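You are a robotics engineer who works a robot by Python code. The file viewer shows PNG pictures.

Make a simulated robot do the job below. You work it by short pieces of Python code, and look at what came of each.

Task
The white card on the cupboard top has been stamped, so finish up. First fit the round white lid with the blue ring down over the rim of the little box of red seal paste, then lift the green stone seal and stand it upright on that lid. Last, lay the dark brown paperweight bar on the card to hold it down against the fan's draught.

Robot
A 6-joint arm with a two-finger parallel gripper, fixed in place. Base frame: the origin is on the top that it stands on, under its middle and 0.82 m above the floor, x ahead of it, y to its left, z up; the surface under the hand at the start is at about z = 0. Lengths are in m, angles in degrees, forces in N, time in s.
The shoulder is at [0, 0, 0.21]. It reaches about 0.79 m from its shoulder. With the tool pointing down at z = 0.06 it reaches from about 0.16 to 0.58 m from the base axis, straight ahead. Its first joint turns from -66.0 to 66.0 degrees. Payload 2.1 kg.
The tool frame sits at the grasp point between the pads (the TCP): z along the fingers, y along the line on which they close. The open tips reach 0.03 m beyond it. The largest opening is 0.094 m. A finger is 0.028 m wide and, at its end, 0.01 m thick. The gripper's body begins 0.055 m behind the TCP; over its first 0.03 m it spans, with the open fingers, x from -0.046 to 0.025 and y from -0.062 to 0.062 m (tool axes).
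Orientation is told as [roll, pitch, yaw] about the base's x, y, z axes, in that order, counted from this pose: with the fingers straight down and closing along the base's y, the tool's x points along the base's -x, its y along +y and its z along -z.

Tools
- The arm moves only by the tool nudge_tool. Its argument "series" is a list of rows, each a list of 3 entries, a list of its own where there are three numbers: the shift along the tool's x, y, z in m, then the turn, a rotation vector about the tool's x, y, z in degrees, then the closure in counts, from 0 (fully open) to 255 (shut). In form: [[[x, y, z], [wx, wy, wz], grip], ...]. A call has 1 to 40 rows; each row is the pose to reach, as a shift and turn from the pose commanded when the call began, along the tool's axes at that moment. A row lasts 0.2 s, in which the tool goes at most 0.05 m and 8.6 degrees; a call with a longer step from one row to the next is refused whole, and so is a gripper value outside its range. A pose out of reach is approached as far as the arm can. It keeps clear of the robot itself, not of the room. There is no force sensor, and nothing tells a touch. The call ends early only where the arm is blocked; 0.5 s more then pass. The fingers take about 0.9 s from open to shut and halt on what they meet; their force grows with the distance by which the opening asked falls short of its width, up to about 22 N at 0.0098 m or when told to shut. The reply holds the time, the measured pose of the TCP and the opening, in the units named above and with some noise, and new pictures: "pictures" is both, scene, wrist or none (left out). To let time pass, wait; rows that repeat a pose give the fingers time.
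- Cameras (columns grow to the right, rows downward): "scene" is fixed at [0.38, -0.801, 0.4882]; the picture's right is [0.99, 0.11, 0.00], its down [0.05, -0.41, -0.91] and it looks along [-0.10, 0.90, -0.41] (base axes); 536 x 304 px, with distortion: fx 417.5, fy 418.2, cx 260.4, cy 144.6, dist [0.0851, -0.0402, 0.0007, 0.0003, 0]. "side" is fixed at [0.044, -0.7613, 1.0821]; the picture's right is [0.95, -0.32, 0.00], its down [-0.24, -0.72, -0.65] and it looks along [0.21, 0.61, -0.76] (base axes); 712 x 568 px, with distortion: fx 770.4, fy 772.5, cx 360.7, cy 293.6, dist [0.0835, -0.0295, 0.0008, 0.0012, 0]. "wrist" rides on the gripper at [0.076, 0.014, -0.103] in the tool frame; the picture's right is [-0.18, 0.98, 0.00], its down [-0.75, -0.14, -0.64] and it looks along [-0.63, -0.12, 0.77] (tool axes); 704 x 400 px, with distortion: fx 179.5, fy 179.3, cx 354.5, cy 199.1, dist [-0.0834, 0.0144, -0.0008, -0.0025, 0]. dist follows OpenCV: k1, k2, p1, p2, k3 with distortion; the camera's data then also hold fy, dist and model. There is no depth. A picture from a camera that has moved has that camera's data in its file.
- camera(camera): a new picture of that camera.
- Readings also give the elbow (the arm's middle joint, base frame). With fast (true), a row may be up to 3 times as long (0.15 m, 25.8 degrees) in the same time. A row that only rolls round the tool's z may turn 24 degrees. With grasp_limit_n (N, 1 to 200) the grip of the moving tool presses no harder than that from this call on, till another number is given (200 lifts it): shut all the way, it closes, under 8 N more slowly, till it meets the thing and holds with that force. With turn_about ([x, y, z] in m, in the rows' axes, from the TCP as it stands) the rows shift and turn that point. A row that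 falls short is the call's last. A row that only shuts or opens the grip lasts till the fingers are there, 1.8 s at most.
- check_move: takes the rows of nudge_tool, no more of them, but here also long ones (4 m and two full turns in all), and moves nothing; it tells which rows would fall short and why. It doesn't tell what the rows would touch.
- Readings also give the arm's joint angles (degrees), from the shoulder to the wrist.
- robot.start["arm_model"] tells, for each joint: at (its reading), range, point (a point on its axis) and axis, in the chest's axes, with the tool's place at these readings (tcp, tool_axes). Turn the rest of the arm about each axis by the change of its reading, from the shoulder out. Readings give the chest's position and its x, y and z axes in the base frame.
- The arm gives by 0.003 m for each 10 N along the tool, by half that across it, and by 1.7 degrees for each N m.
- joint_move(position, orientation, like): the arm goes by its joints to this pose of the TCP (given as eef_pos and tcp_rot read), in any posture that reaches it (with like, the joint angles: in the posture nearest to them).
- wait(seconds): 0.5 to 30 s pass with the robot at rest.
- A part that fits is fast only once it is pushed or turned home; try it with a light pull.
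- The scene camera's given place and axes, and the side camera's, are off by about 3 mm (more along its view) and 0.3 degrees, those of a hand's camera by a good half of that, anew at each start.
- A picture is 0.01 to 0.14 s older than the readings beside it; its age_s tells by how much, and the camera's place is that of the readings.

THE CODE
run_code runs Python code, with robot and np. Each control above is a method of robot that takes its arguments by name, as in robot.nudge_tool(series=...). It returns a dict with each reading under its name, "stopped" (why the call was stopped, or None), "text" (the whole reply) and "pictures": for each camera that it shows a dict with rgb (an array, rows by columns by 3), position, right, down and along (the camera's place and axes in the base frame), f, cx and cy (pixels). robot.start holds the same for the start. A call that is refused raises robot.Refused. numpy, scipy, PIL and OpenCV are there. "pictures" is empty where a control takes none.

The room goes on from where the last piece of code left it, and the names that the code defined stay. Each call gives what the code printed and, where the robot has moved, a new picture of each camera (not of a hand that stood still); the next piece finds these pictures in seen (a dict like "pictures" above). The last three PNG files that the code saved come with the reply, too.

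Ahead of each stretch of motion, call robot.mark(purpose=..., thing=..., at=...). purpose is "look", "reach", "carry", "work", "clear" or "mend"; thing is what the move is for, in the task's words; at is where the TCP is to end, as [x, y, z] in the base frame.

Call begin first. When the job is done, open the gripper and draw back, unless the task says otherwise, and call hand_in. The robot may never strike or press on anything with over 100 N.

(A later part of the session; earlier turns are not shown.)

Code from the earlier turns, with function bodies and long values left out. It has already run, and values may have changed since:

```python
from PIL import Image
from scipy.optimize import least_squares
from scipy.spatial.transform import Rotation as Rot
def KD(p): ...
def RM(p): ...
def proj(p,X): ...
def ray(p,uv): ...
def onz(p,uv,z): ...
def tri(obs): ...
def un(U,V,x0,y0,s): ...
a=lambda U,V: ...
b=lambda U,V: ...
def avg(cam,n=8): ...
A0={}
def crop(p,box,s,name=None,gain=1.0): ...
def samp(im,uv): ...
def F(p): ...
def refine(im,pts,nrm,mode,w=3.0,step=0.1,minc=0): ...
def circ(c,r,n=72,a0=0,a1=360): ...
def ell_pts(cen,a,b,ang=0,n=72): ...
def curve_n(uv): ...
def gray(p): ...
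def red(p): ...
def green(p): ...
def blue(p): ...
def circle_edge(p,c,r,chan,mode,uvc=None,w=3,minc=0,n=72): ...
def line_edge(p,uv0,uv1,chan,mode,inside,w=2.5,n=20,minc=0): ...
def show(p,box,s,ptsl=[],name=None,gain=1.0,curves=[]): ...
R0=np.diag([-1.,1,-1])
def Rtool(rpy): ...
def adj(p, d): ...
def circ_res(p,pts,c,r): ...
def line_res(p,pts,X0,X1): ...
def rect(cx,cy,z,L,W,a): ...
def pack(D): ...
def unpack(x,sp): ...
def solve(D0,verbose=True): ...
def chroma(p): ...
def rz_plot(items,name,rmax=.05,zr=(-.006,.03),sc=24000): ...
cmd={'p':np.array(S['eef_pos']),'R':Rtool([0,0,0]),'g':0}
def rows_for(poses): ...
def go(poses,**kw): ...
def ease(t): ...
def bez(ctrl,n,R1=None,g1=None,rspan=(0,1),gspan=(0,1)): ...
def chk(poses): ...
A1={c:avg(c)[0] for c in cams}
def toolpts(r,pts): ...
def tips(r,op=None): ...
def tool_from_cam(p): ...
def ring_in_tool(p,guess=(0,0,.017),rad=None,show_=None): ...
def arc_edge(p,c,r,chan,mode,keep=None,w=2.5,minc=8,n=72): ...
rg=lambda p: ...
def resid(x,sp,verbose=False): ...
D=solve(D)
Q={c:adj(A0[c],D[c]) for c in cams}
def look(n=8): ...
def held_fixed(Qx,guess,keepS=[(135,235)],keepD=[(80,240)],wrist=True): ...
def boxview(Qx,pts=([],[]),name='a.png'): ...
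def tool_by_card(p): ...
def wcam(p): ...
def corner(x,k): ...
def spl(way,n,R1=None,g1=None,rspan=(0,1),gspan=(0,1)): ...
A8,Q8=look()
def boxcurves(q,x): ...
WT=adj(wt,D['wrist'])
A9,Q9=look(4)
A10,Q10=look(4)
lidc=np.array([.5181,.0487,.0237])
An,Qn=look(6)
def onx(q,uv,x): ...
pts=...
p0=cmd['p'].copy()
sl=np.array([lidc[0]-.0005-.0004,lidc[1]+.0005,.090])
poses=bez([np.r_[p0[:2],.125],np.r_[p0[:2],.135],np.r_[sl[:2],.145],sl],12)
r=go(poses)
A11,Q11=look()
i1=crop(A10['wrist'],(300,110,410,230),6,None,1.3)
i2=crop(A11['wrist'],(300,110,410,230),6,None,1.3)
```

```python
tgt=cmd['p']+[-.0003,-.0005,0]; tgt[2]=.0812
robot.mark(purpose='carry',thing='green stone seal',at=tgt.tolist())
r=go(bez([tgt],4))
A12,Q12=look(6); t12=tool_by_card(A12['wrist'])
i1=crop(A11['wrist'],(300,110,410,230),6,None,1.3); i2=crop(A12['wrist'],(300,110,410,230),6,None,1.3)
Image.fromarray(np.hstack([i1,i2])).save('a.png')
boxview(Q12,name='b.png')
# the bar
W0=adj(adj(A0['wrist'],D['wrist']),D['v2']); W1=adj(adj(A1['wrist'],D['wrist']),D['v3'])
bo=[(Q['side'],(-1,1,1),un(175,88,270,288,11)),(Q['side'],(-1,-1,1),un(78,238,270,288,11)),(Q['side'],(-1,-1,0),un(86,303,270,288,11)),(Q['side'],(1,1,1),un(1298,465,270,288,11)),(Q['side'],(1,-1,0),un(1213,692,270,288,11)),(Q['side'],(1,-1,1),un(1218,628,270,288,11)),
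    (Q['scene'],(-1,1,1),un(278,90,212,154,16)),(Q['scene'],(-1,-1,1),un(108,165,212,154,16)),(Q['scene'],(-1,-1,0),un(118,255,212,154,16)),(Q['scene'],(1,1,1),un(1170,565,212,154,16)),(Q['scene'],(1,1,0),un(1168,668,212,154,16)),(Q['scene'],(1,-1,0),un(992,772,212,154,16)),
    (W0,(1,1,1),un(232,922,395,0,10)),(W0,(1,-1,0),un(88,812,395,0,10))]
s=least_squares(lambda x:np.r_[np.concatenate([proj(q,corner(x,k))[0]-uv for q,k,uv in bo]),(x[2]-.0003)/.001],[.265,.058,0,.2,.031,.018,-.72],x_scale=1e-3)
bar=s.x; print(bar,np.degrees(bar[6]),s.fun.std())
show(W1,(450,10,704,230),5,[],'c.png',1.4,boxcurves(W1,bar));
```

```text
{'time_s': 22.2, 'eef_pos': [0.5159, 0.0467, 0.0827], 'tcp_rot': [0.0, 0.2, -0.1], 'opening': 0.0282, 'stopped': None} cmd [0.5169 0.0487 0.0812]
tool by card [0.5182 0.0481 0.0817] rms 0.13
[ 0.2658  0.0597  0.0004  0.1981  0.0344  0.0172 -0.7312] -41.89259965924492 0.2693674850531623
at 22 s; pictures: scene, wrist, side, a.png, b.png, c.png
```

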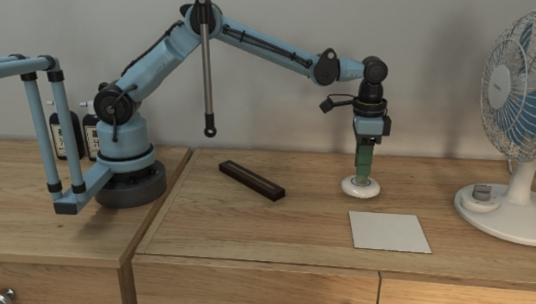

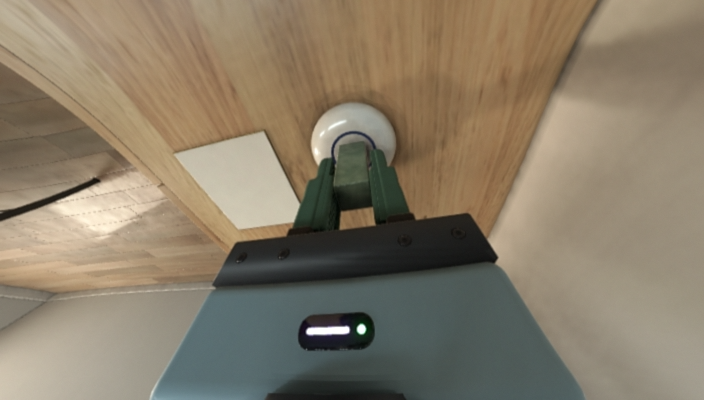

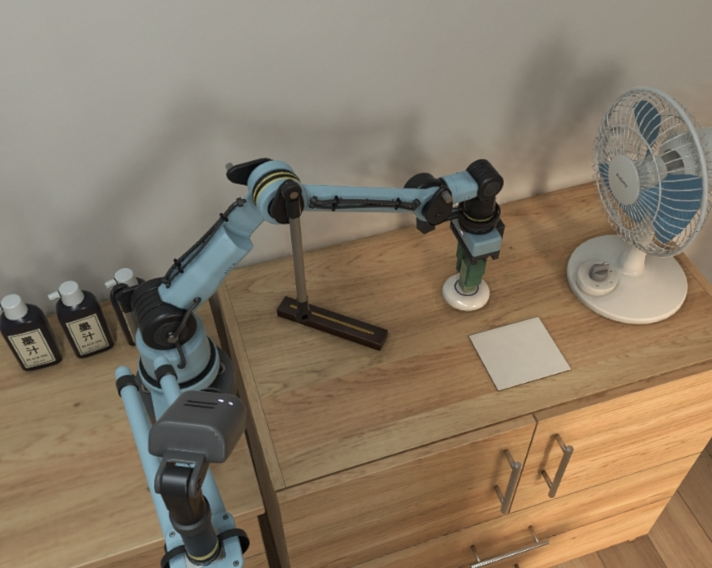

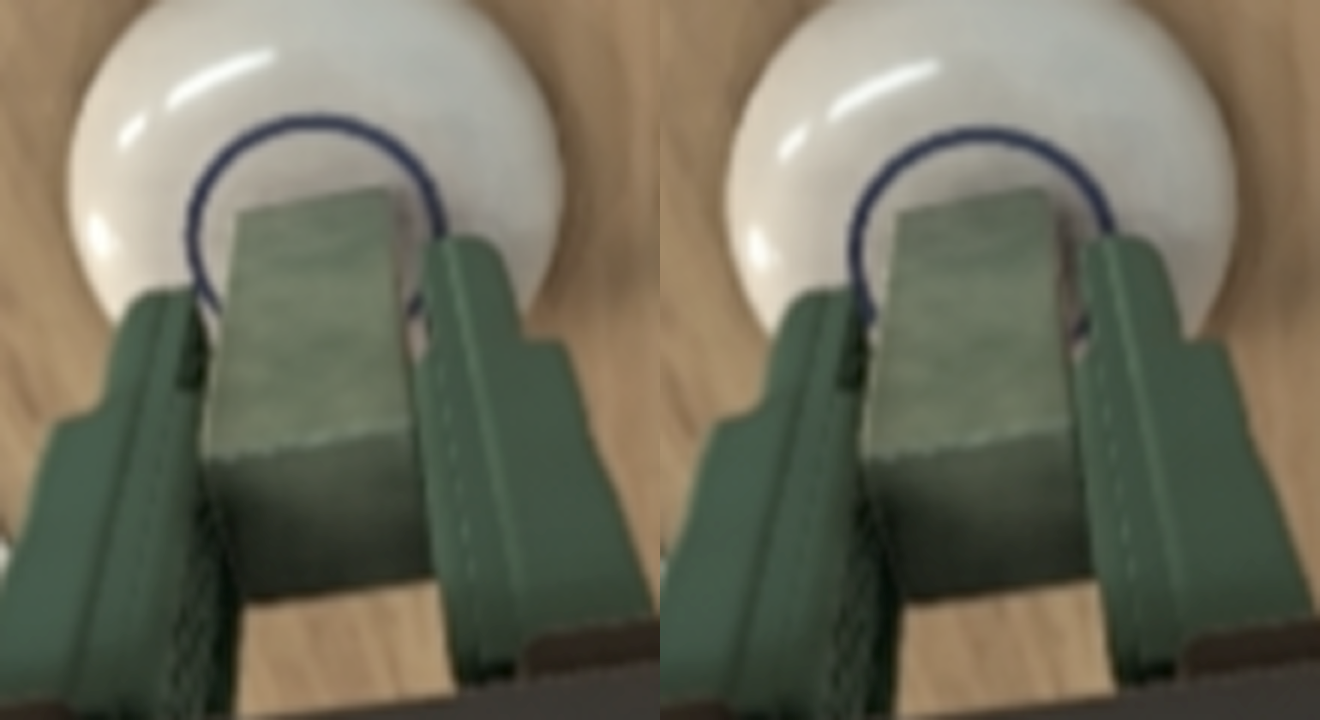

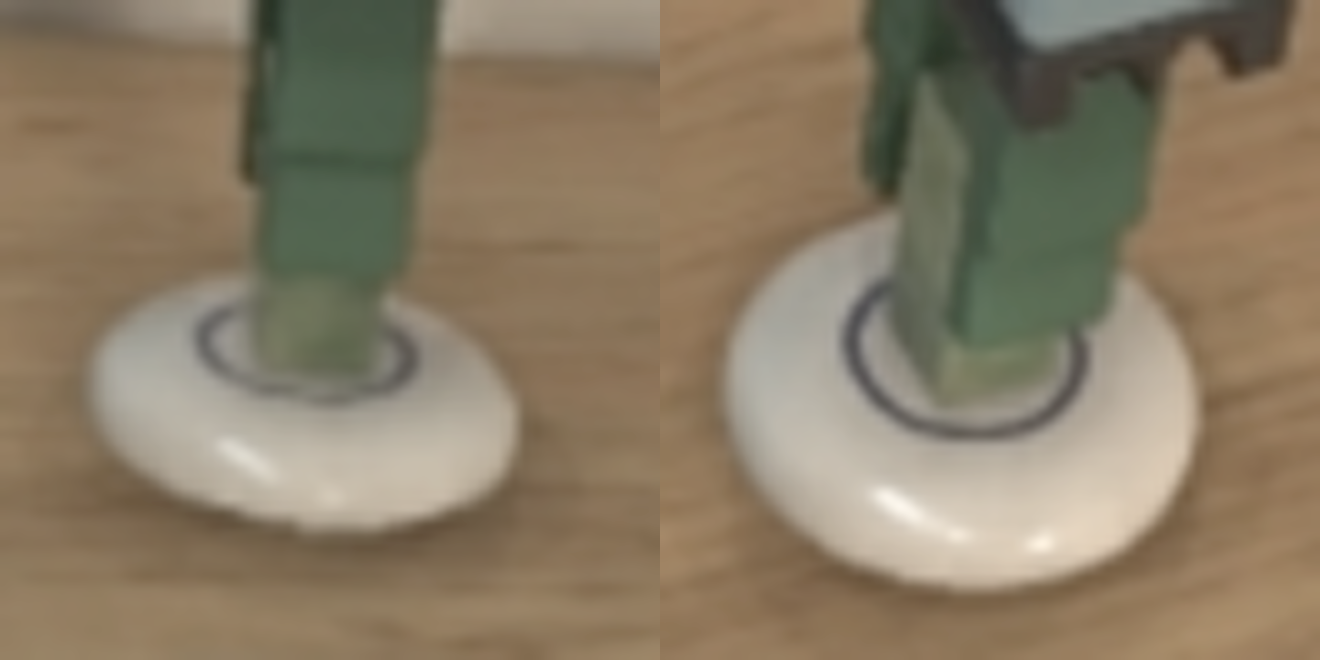

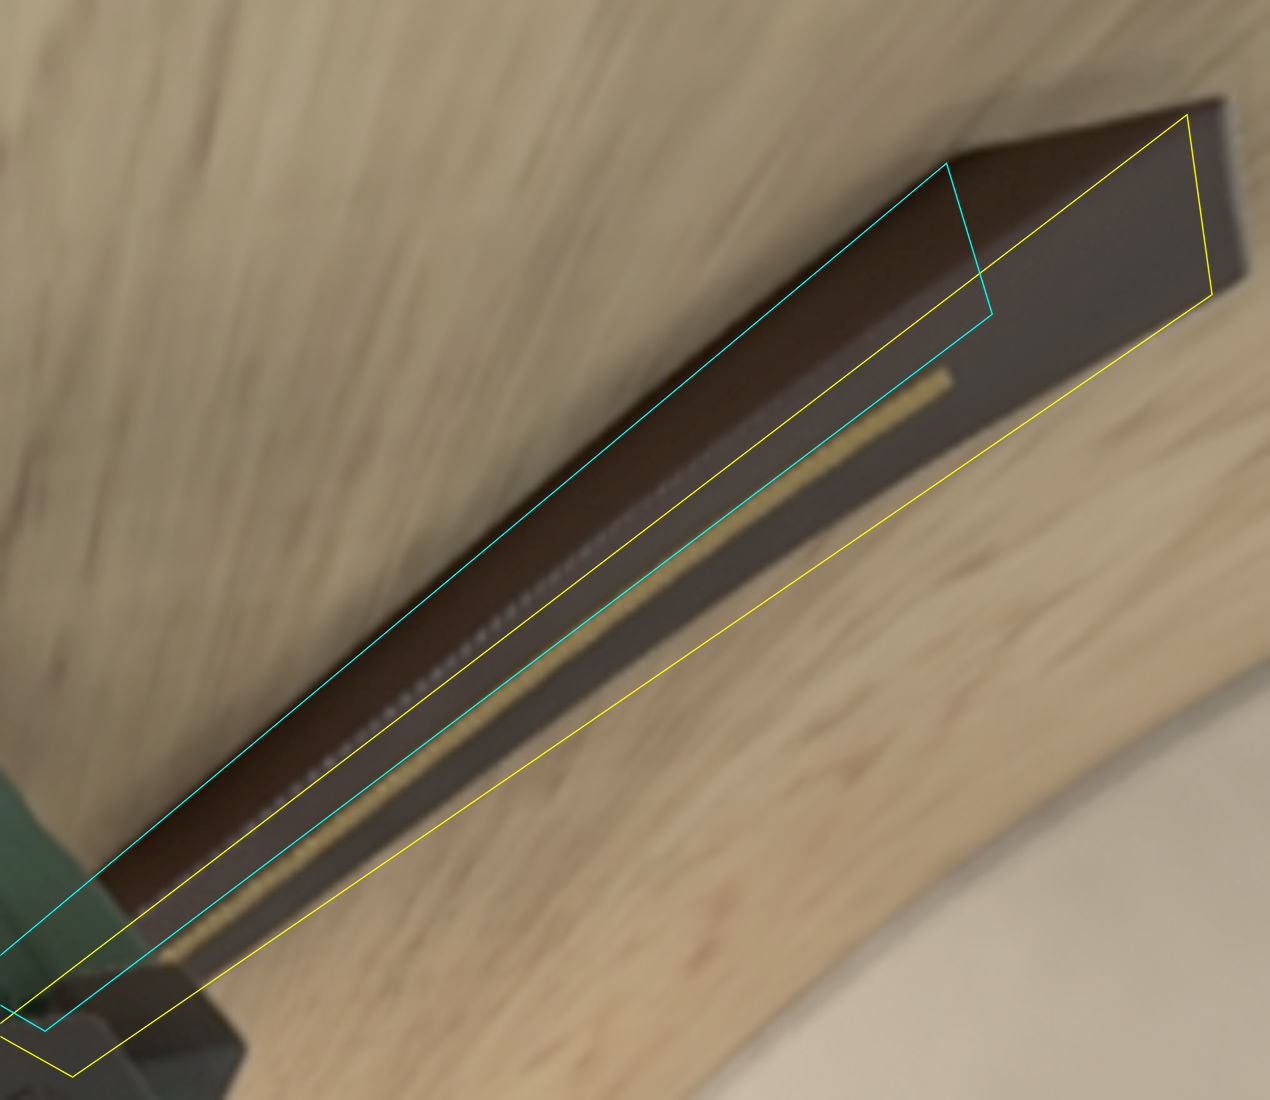

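```python
print('rod end',tri([(Q10['scene'],(213,166)),(Q10['side'],(325,358))]))
print('fan base edge',onz(Q['side'],[(567,270),(580,300),(600,316)],.01))
p0=cmd['p'].copy()
robot.mark(purpose='clear',thing='green stone seal',at=[float(p0[0]),float(p0[1]),0.13])
r=go([(p0,cmd['R'],85)])
A13,Q13=look(4)
crop(A13['wrist'],(290,100,420,240),7,'a.png',1.3)
Rb=Rtool([0,0,np.degrees(bar[6])])
bg=np.array([bar[0]-.0004,bar[1],.0335])
poses=bez([np.r_[p0[:2],.17],[p0[0]-.04,p0[1],.20],[bg[0],bg[1],.19],[bg[0],bg[1],.13],bg],16,R1=Rb,rspan=(.28,.8))
for p,R,g in poses: print(p,round(g),Rot.from_matrix(R@R0).as_euler('xyz',degrees=True)[2].round(1))
chk(poses)
```

```text
rod end (array([ 0.2136, -0.084 ,  0.1138]), [array([ 0.29, -0.18]), array([-0.28,  0.34])])
fan base edge [[ 0.7171  0.0367  0.01  ]
 [ 0.7038 -0.0354  0.01  ]
 [ 0.7185 -0.0791  0.01  ]]
{'time_s': 23.0, 'eef_pos': [0.5165, 0.0474, 0.0811], 'tcp_rot': [0.0, 0.2, -0.1], 'opening': 0.0631, 'stopped': None} cmd [0.5169 0.0487 0.0812]
[0.5169 0.0487 0.0857] 85 0.0
[0.5162 0.0487 0.0983] 85 0.0
[0.5126 0.0488 0.1175] 85 0.0
[0.5012 0.0491 0.1401] 85 0.0
[0.4781 0.0499 0.1591] 85 -0.5
[0.4466 0.0512 0.1703] 85 -3.7
[0.4109 0.0527 0.1742] 85 -9.2
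[0.374  0.0544 0.1717] 85 -16.2
[0.3381 0.0561 0.1627] 85 -23.7
[0.3062 0.0577 0.1464] 85 -30.9
[0.2827 0.0588 0.1226] 85 -36.9
[0.2706 0.0595 0.0953] 85 -40.8
[0.2664 0.0597 0.0702] 85 -41.9
[0.2655 0.0597 0.0506] 85 -41.9
[0.2654 0.0597 0.038 ] 85 -41.9
[0.2654 0.0597 0.0335] 85 -41.9
max step 0.037060710606092444 max turn 7.5078287353456945
every row is in reach
at 23 s; pictures: scene, wrist, side, a.png
```

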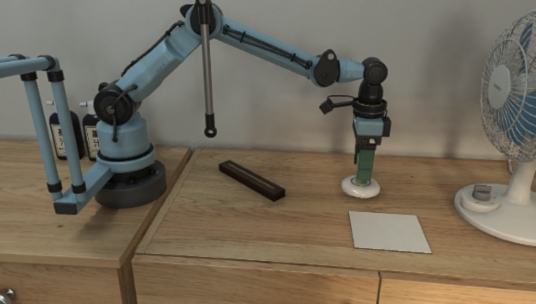

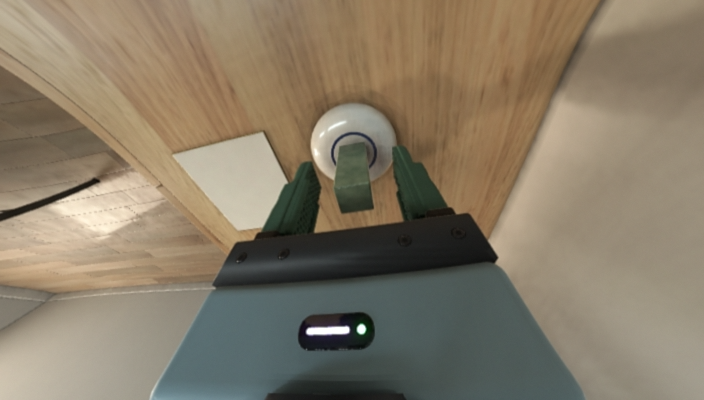

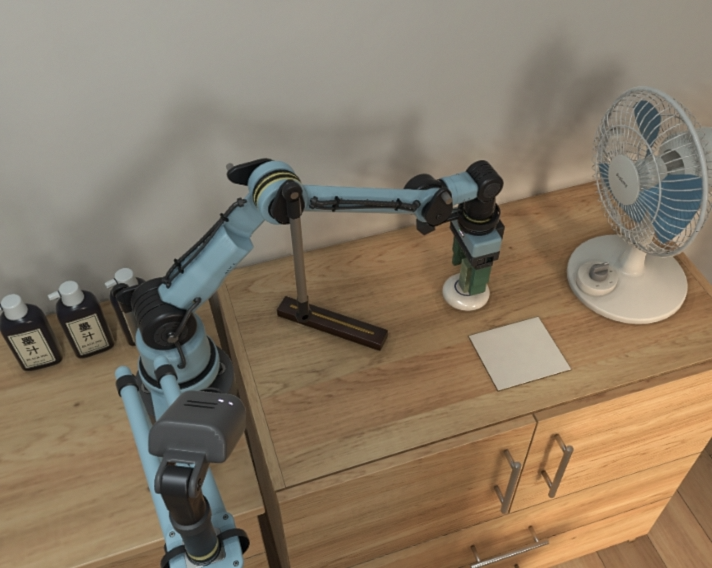

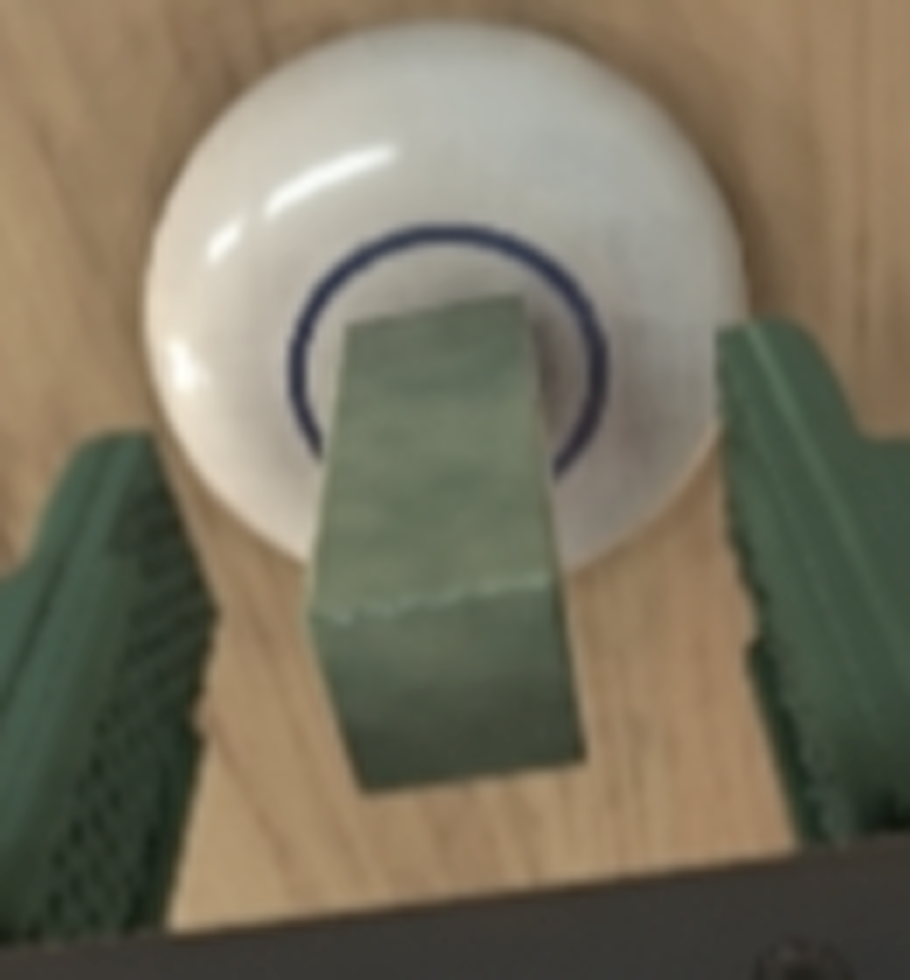

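```python
robot.mark(purpose='reach',thing='dark brown paperweight bar',at=bg.tolist())
r=go(poses)
A14,Q14=look(6); r14=r
t,Rt=tool_from_cam(A14['wrist']); print(t,Rot.from_matrix(Rt@R0).as_euler('xyz',degrees=True))
def dense(q,x):
    out=[]
    for top in (1,0):
        c=np.array([corner(x,(a,b,top)) for a,b in [(-1,-1),(1,-1),(1,1),(-1,1)]])
        out.append(proj(q,np.vstack([np.linspace(c[i],c[(i+1)%4],20) for i in range(4)])))
    return out
show(Q14['wrist'],(260,0,450,250),5,[],'a.png',1.5,dense(Q14['wrist'],bar))
i1=show(Q14['scene'],(333,140,393,210),11,[],None,1.3); i2=show(Q14['side'],(436,241,502,318),10,[],None,1.3)
Image.fromarray(np.hstack([i1,i2])).save('b.png')
```

```text
{'time_s': 26.6, 'eef_pos': [0.2659, 0.0587, 0.0339], 'tcp_rot': [0.3, 0.1, -41.8], 'opening': 0.0631, 'stopped': None} cmd [0.2654 0.0597 0.0335]
[0.2655 0.0589 0.0343] [  0.1264   0.0982 -41.8899]
at 27 s; pictures: scene, wrist, side, a.png, b.png
```

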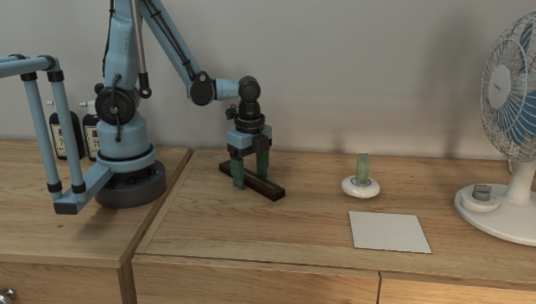

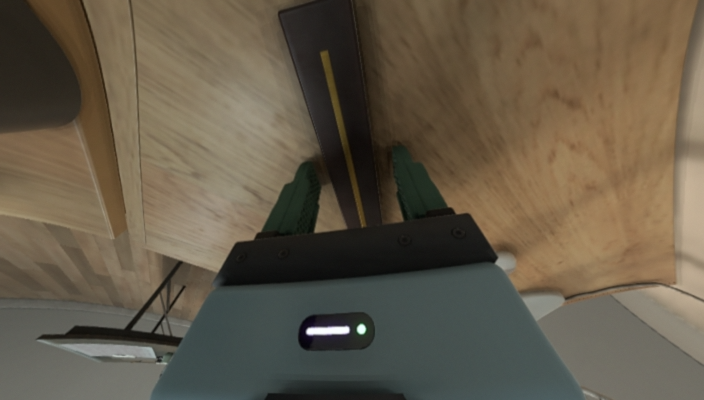

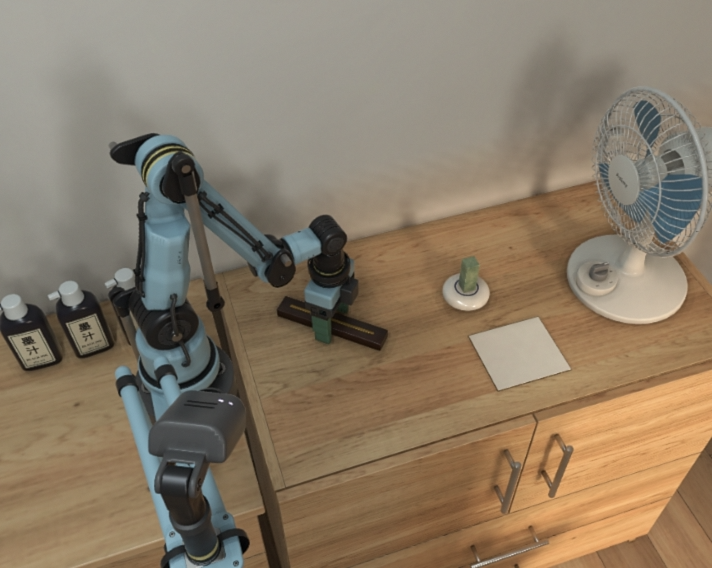

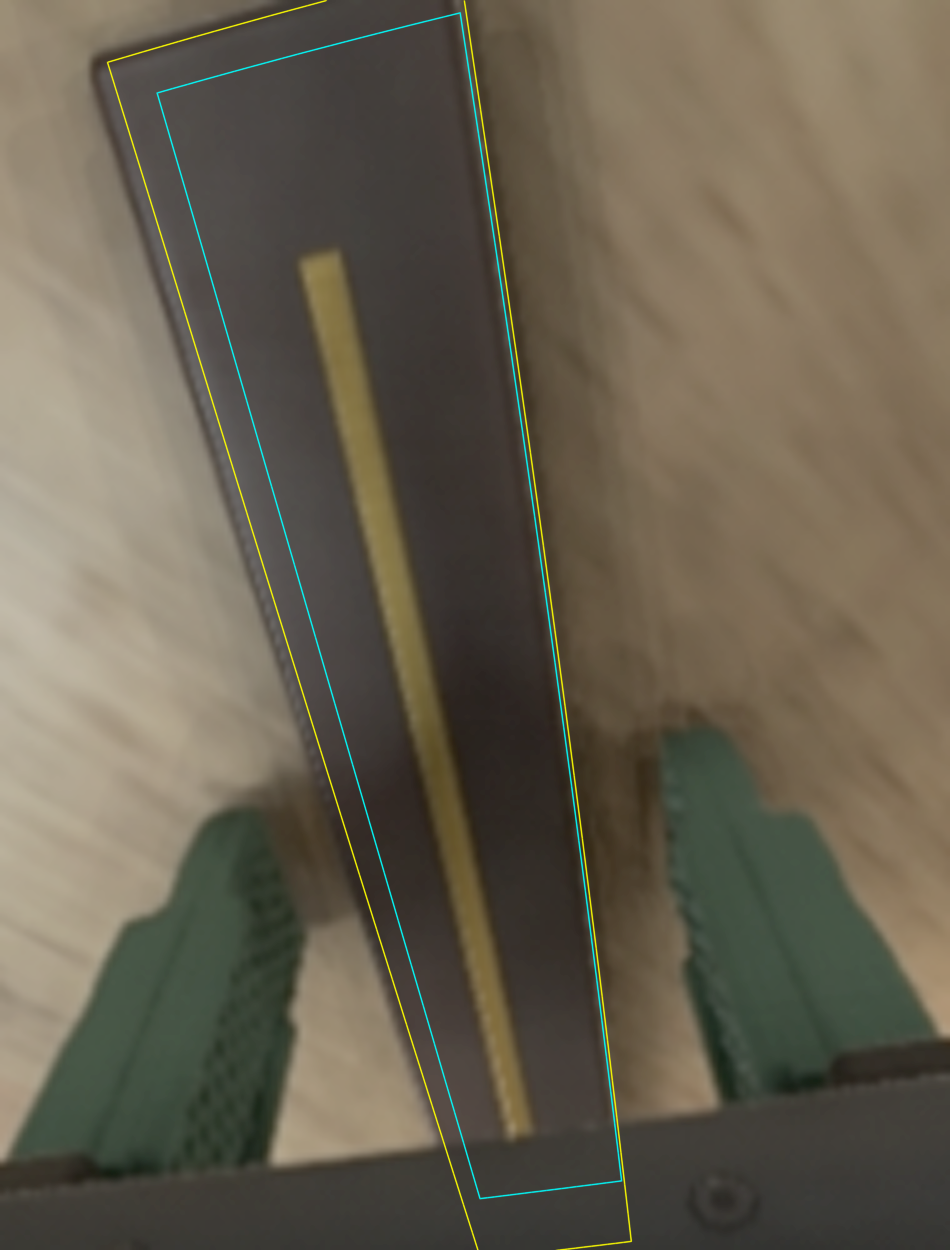

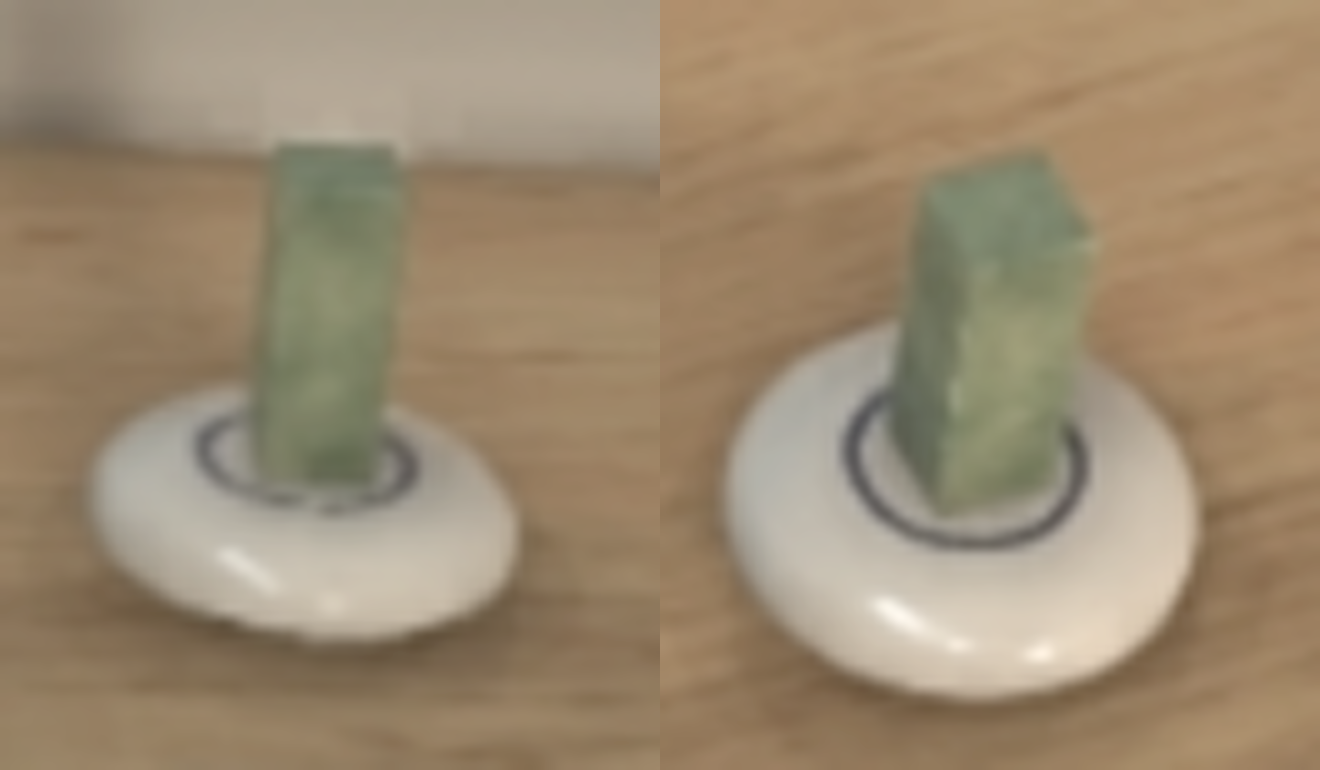

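```python
r=go([(cmd['p'],cmd['R'],255)],grasp_limit_n=200)
A15,Q15=look(4)
p0=cmd['p'].copy()
cc=D['card'][:2]; bl=np.array([cc[0]-.0004,cc[1]+.0002,.043])
poses=bez([np.r_[p0[:2],.11],[.33,-.06,.11],[bl[0]-.02,bl[1],.11],[bl[0],bl[1],.10],bl],16,R1=Rtool([0,0,0]),rspan=(.2,.8))
for p,R,g in poses:
    pts=p+np.array([[x,y,0] for x in np.linspace(-.1,.1,21) for y in (-.018,.018)]+[[x,y,0] for x in (-.046,.025,.1) for y in (-.062,.062)])@R.T
    print(p,Rot.from_matrix(R@R0).as_euler('xyz',degrees=True)[2].round(1),'dist to seal axis',np.linalg.norm(pts[:,:2]-lidc[:2],axis=1).min().round(3))
chk(poses)
```

```text
{'time_s': 27.6, 'eef_pos': [0.2658, 0.0587, 0.0337], 'tcp_rot': [0.3, 0.1, -41.8], 'opening': 0.0354, 'stopped': None} cmd [0.2654 0.0597 0.0335]
[0.2655 0.0595 0.038 ] -41.9 dist to seal axis 0.172
[0.267  0.0572 0.0502] -41.9 dist to seal axis 0.171
[0.2733 0.0485 0.0664] -41.9 dist to seal axis 0.167
[0.2872 0.0329 0.0806] -41.1 dist to seal axis 0.155
[0.308  0.0138 0.0908] -38.0 dist to seal axis 0.136
[ 0.3339 -0.0062  0.0976] -33.3 dist to seal axis 0.115
[ 0.3637 -0.0257  0.1017] -27.4 dist to seal axis 0.094
[ 0.396  -0.0438  0.1037] -20.9 dist to seal axis 0.076
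[ 0.4293 -0.0598  0.1038] -14.5 dist to seal axis 0.066
[ 0.4625 -0.0734  0.1021] -8.6 dist to seal axis 0.068
[ 0.4939 -0.0843  0.098 ] -3.9 dist to seal axis 0.079
[ 0.5218 -0.0924  0.0906] -0.8 dist to seal axis 0.081
[ 0.5427 -0.0971  0.0773] 0.0 dist to seal axis 0.084
[ 0.551  -0.0985  0.06  ] 0.0 dist to seal axis 0.086
[ 0.5523 -0.0986  0.0475] 0.0 dist to seal axis 0.086
[ 0.5523 -0.0986  0.043 ] 0.0 dist to seal axis 0.086
max step 0.03700816476688985 max turn 6.451017905426626
every row is in reach
at 28 s; pictures: scene, wrist, side
```

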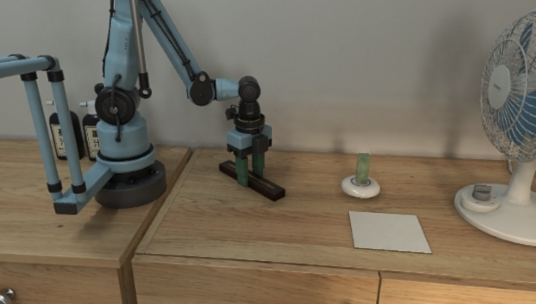

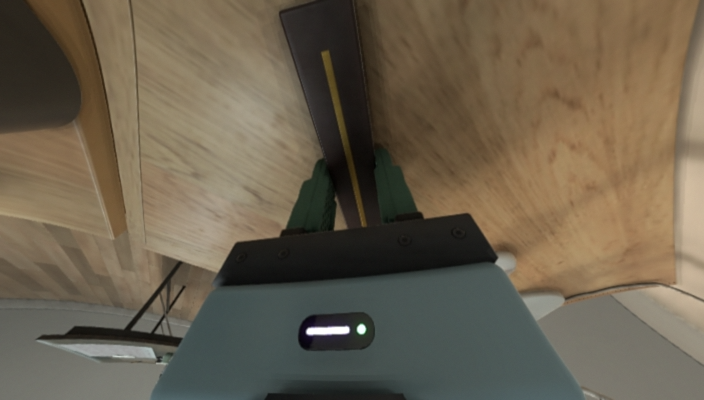

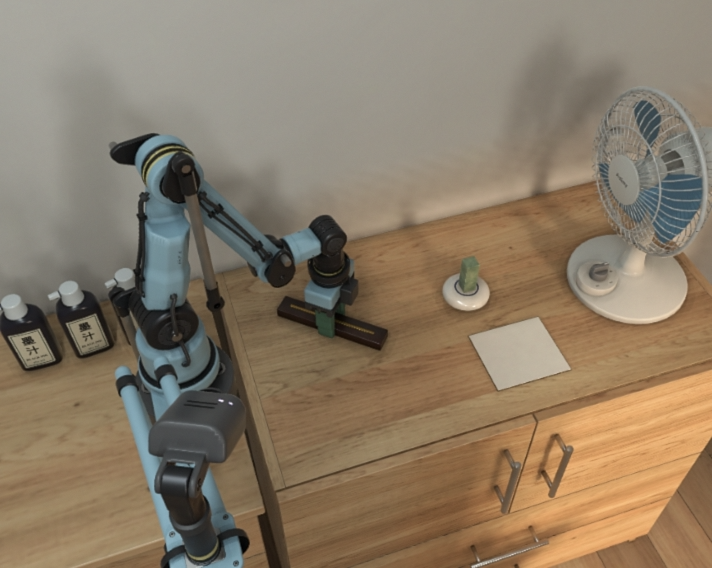

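```python
robot.mark(purpose='carry',thing='dark brown paperweight bar',at=[float(bl[0]),float(bl[1]),0.035])
r=go(poses)
A16,Q16=look(6)
t,Rt=tool_from_cam(A16['wrist']); print(t,Rot.from_matrix(Rt@R0).as_euler('xyz',degrees=True))
i1=crop(A15['wrist'],(260,0,450,250),3,None,1.5); i2=crop(A16['wrist'],(230,0,480,250),3,None,1.3)
Image.fromarray(np.hstack([i1,i2])).save('a.png')
crop(A16['scene'],(320,170,460,265),9,'b.png',1.3);
```

```text
{'time_s': 31.2, 'eef_pos': [0.552, -0.0999, 0.0437], 'tcp_rot': [0.0, 0.1, 0.0], 'opening': 0.0354, 'stopped': None} cmd [ 0.5523 -0.0986  0.043 ]
[ 0.5527 -0.0996  0.0435] [-0.0682  0.0345  0.0135]
at 31 s; pictures: scene, wrist, side, a.png, b.png
```

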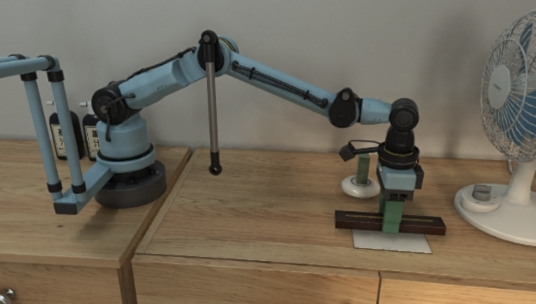

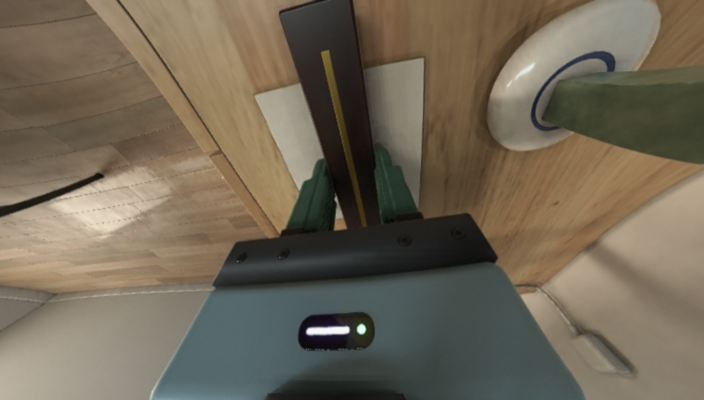

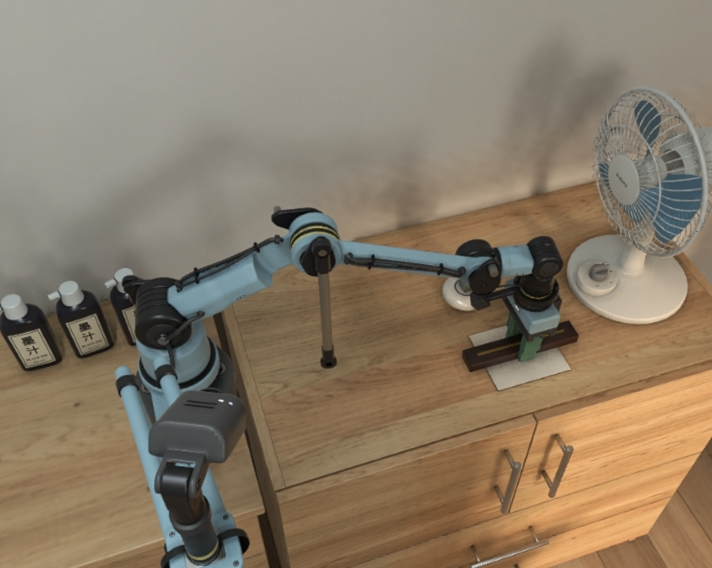

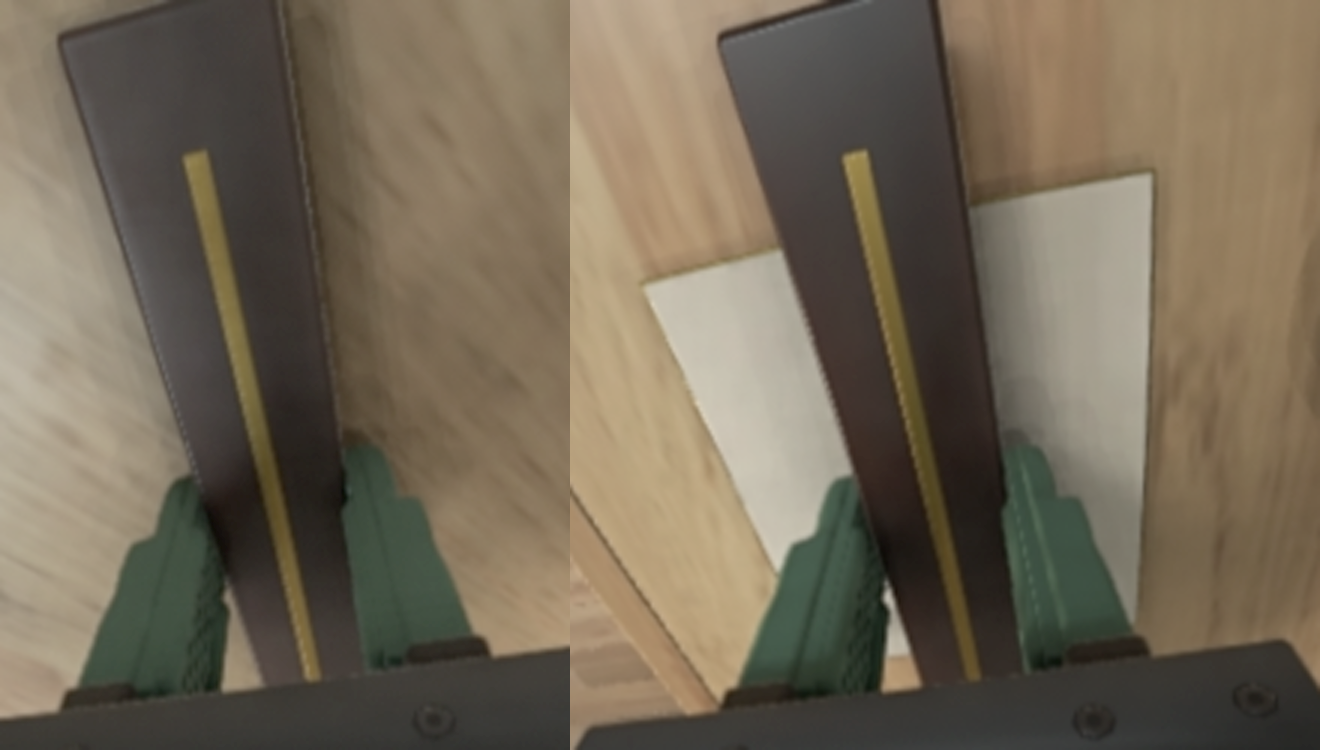

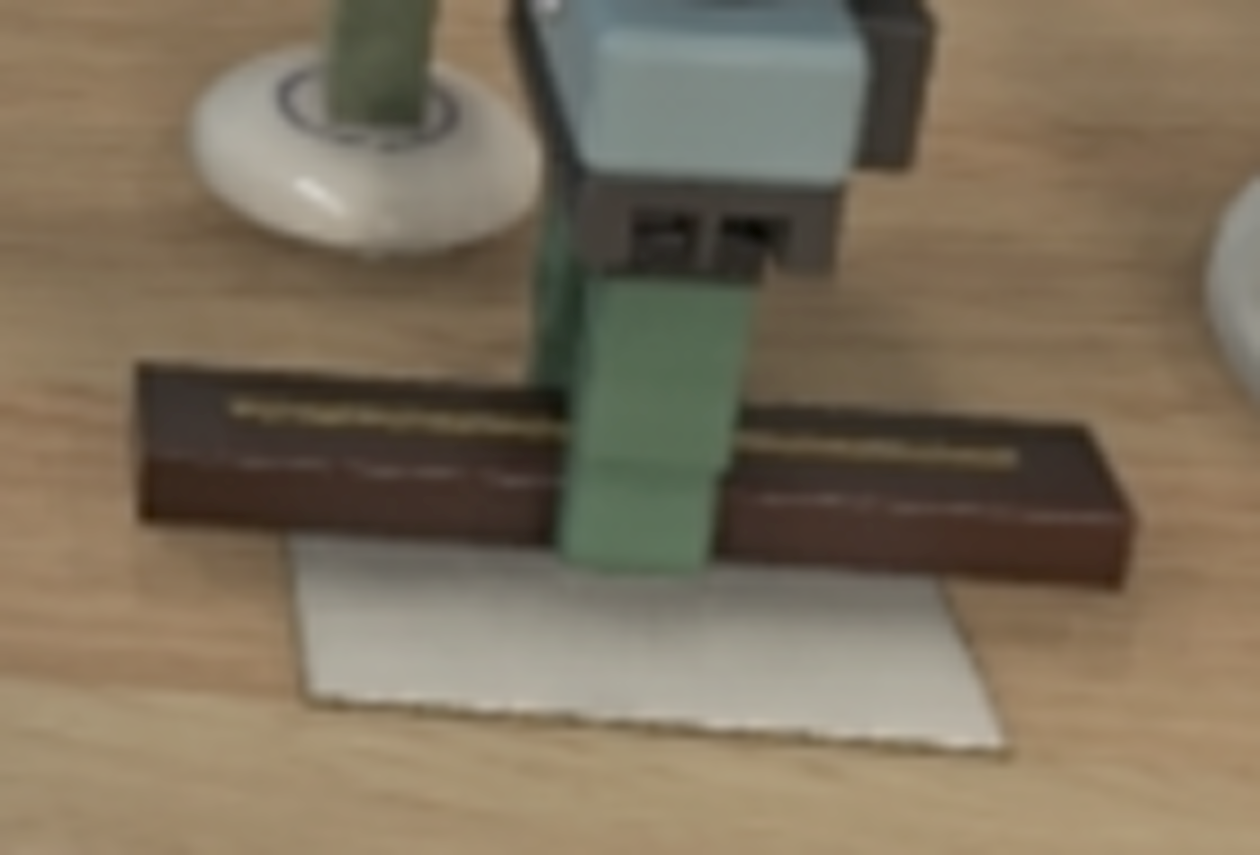

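```python
tgt=cmd['p'].copy(); tgt[2]=.0338
robot.mark(purpose='carry',thing='dark brown paperweight bar',at=tgt.tolist())
r=go(bez([tgt],4))
assert r['eef_pos'][2]<.037 and r['stopped'] is None
end=np.array([.46,-.11,.20])
robot.mark(purpose='clear',thing='dark brown paperweight bar',at=end.tolist())
r=go([(cmd['p'],cmd['R'],70)])
assert r['opening']>.06
poses=bez([np.r_[tgt[:2],.12],np.r_[tgt[:2],.17],end],9,g1=0,gspan=(.4,.9))
chk(poses)
r=go(poses)
A17,Q17=look(8)
t,Rt=tool_from_cam(A17['wrist'])
c,hS,hD=held_fixed(Q17,lidc,[(170,359)],[(130,340)])
barF=np.array([cc[0],cc[1],.0015,bar[3],.035,.018,0]); sealF=np.array([.5184,.0483,.0237,.023,.023,.065,0])
show(Q17['scene'],(320,140,460,265),9,[],'a.png',1.2,boxcurves(Q17['scene'],barF)+boxcurves(Q17['scene'],sealF)+[proj(Q17['scene'],rect(*D['card']))])
show(Q17['side'],(430,245,600,400),7,[],'b.png',1.2,boxcurves(Q17['side'],barF)+boxcurves(Q17['side'],sealF)+[proj(Q17['side'],rect(*D['card']))]);
```

```text
{'time_s': 32.2, 'eef_pos': [0.5518, -0.1009, 0.0361], 'tcp_rot': [0.0, 0.1, 0.0], 'opening': 0.0354, 'stopped': None} cmd [ 0.5523 -0.0986  0.0338]
{'time_s': 33.2, 'eef_pos': [0.5516, -0.0991, 0.0343], 'tcp_rot': [-0.4, 0.0, 0.1], 'opening': 0.0682, 'stopped': None} cmd [ 0.5523 -0.0986  0.0338]
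max step 0.03488196144757928 max turn 0.0
every row is in reach
{'time_s': 35.5, 'eef_pos': [0.46, -0.1108, 0.2005], 'tcp_rot': [0.2, -0.2, -0.1], 'opening': 0.0937, 'stopped': None} cmd [ 0.46 -0.11  0.2 ]
ring by fixed cams [0.5177 0.0485 0.0249] rms 0.11 off box [0.     0.0001 0.0106]
at 36 s; pictures: scene, wrist, side, a.png, b.png
```

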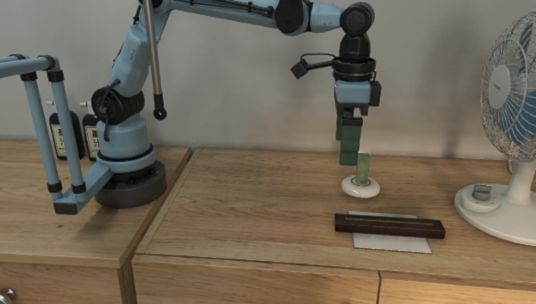

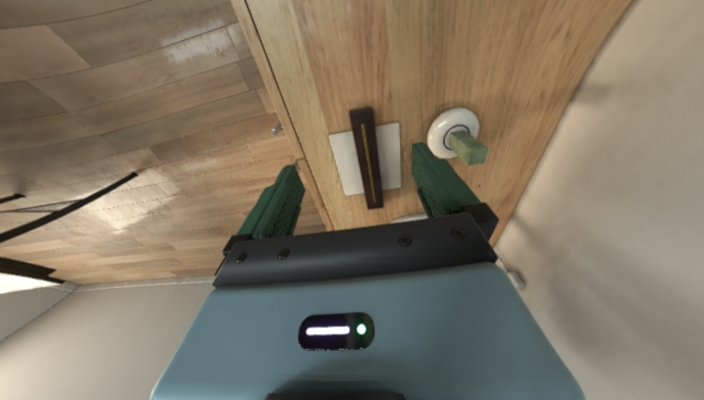

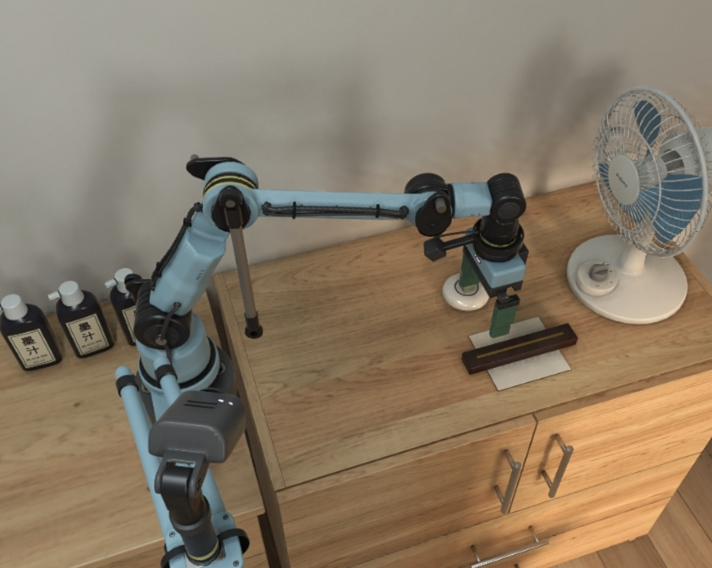

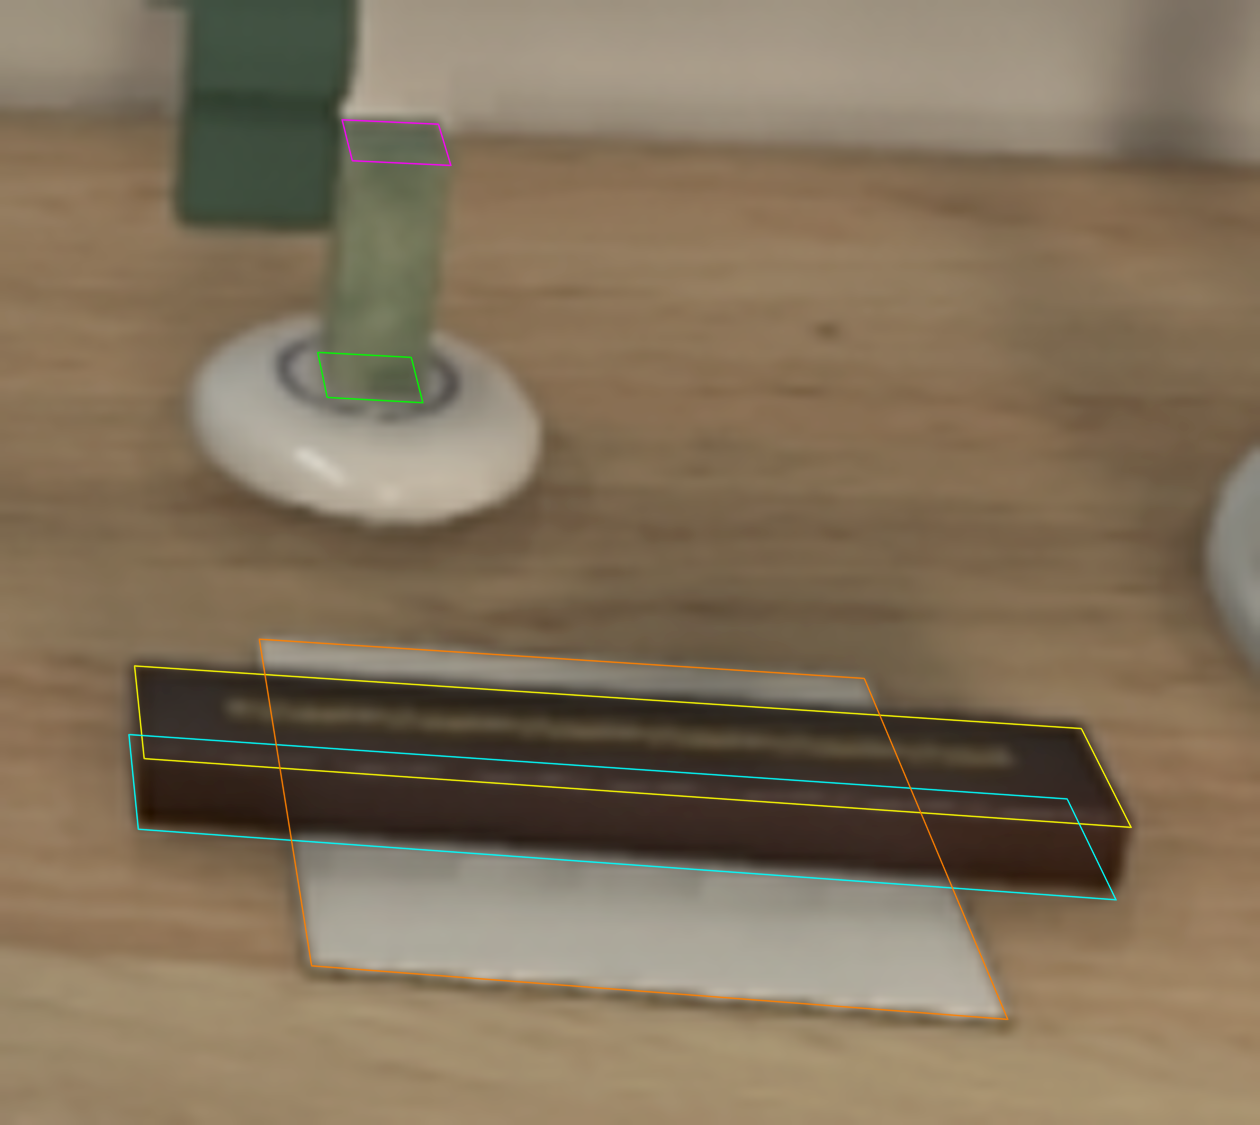

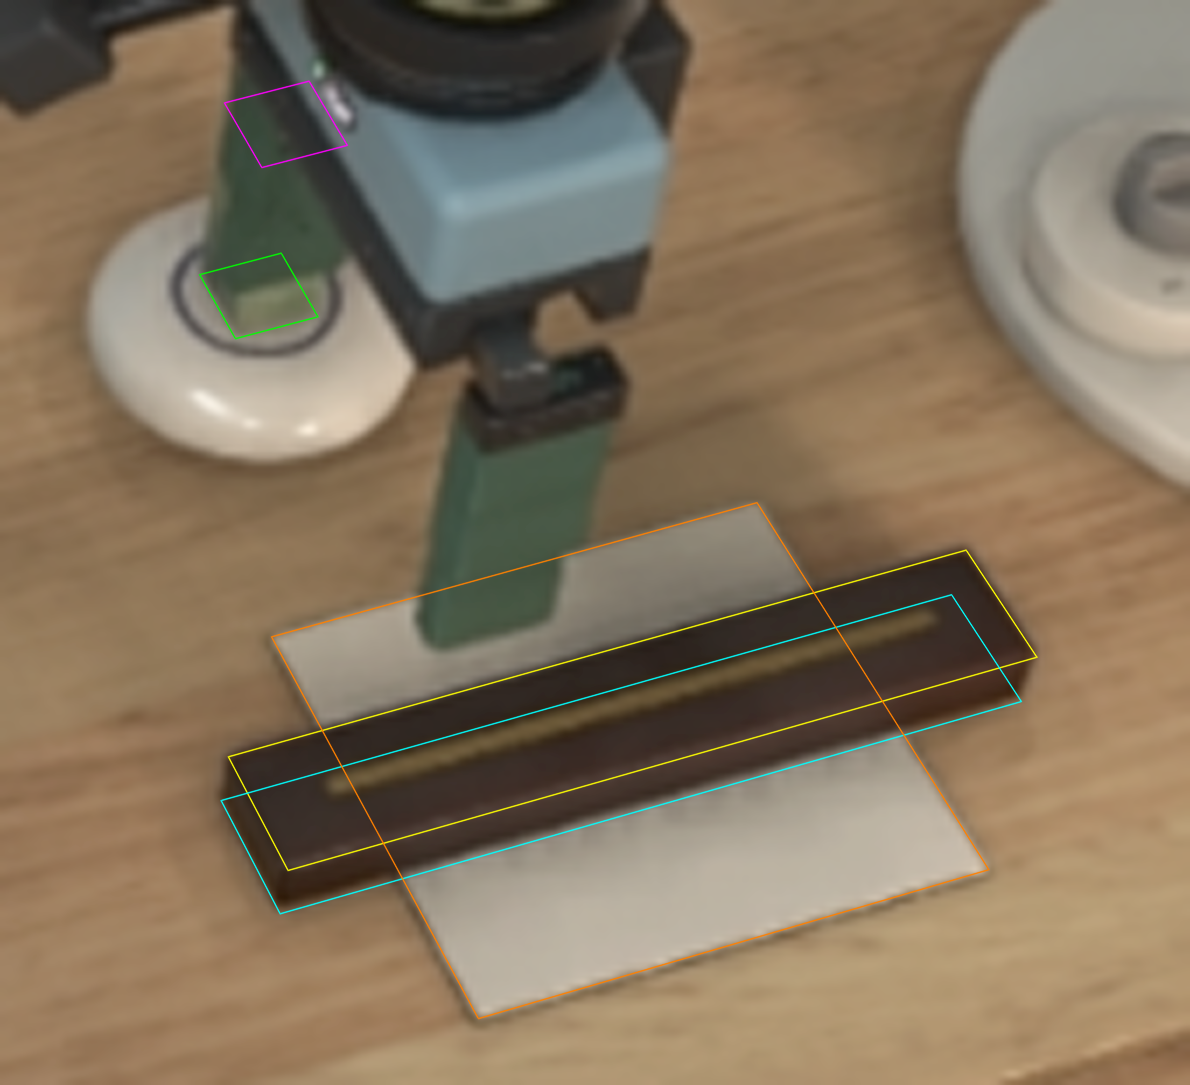

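```python
for cam,keep in [('scene',[(140,40)]),('side',[(130,290)])]:
    es=[arc_edge(Qx[cam],[lidc[0],lidc[1],.012],.042,blue,'fall',keep,w=2.5,minc=0) for Qx in (Q8,Q14,Q17)]
    print(cam,[len(e) for e in es],[np.median(e-es[0],0).round(2) if len(e)==len(es[0]) else None for e in es])
ims=[np.vstack([crop(Qx['scene'],(335,168,387,204),9,None,1.2),crop(Qx['side'],(440,270,492,316),9,None,1.2)]) for Qx in (Q8,Q17)]
Image.fromarray(np.hstack(ims)).save('a.png')
```

```text
scene [53, 53, 53] [array([0., 0.]), array([ 0., -0.]), array([0., 0.])]
side [33, 33, 33] [array([0., 0.]), array([0., 0.]), array([0., 0.])]
at 36 s; pictures: a.png
```

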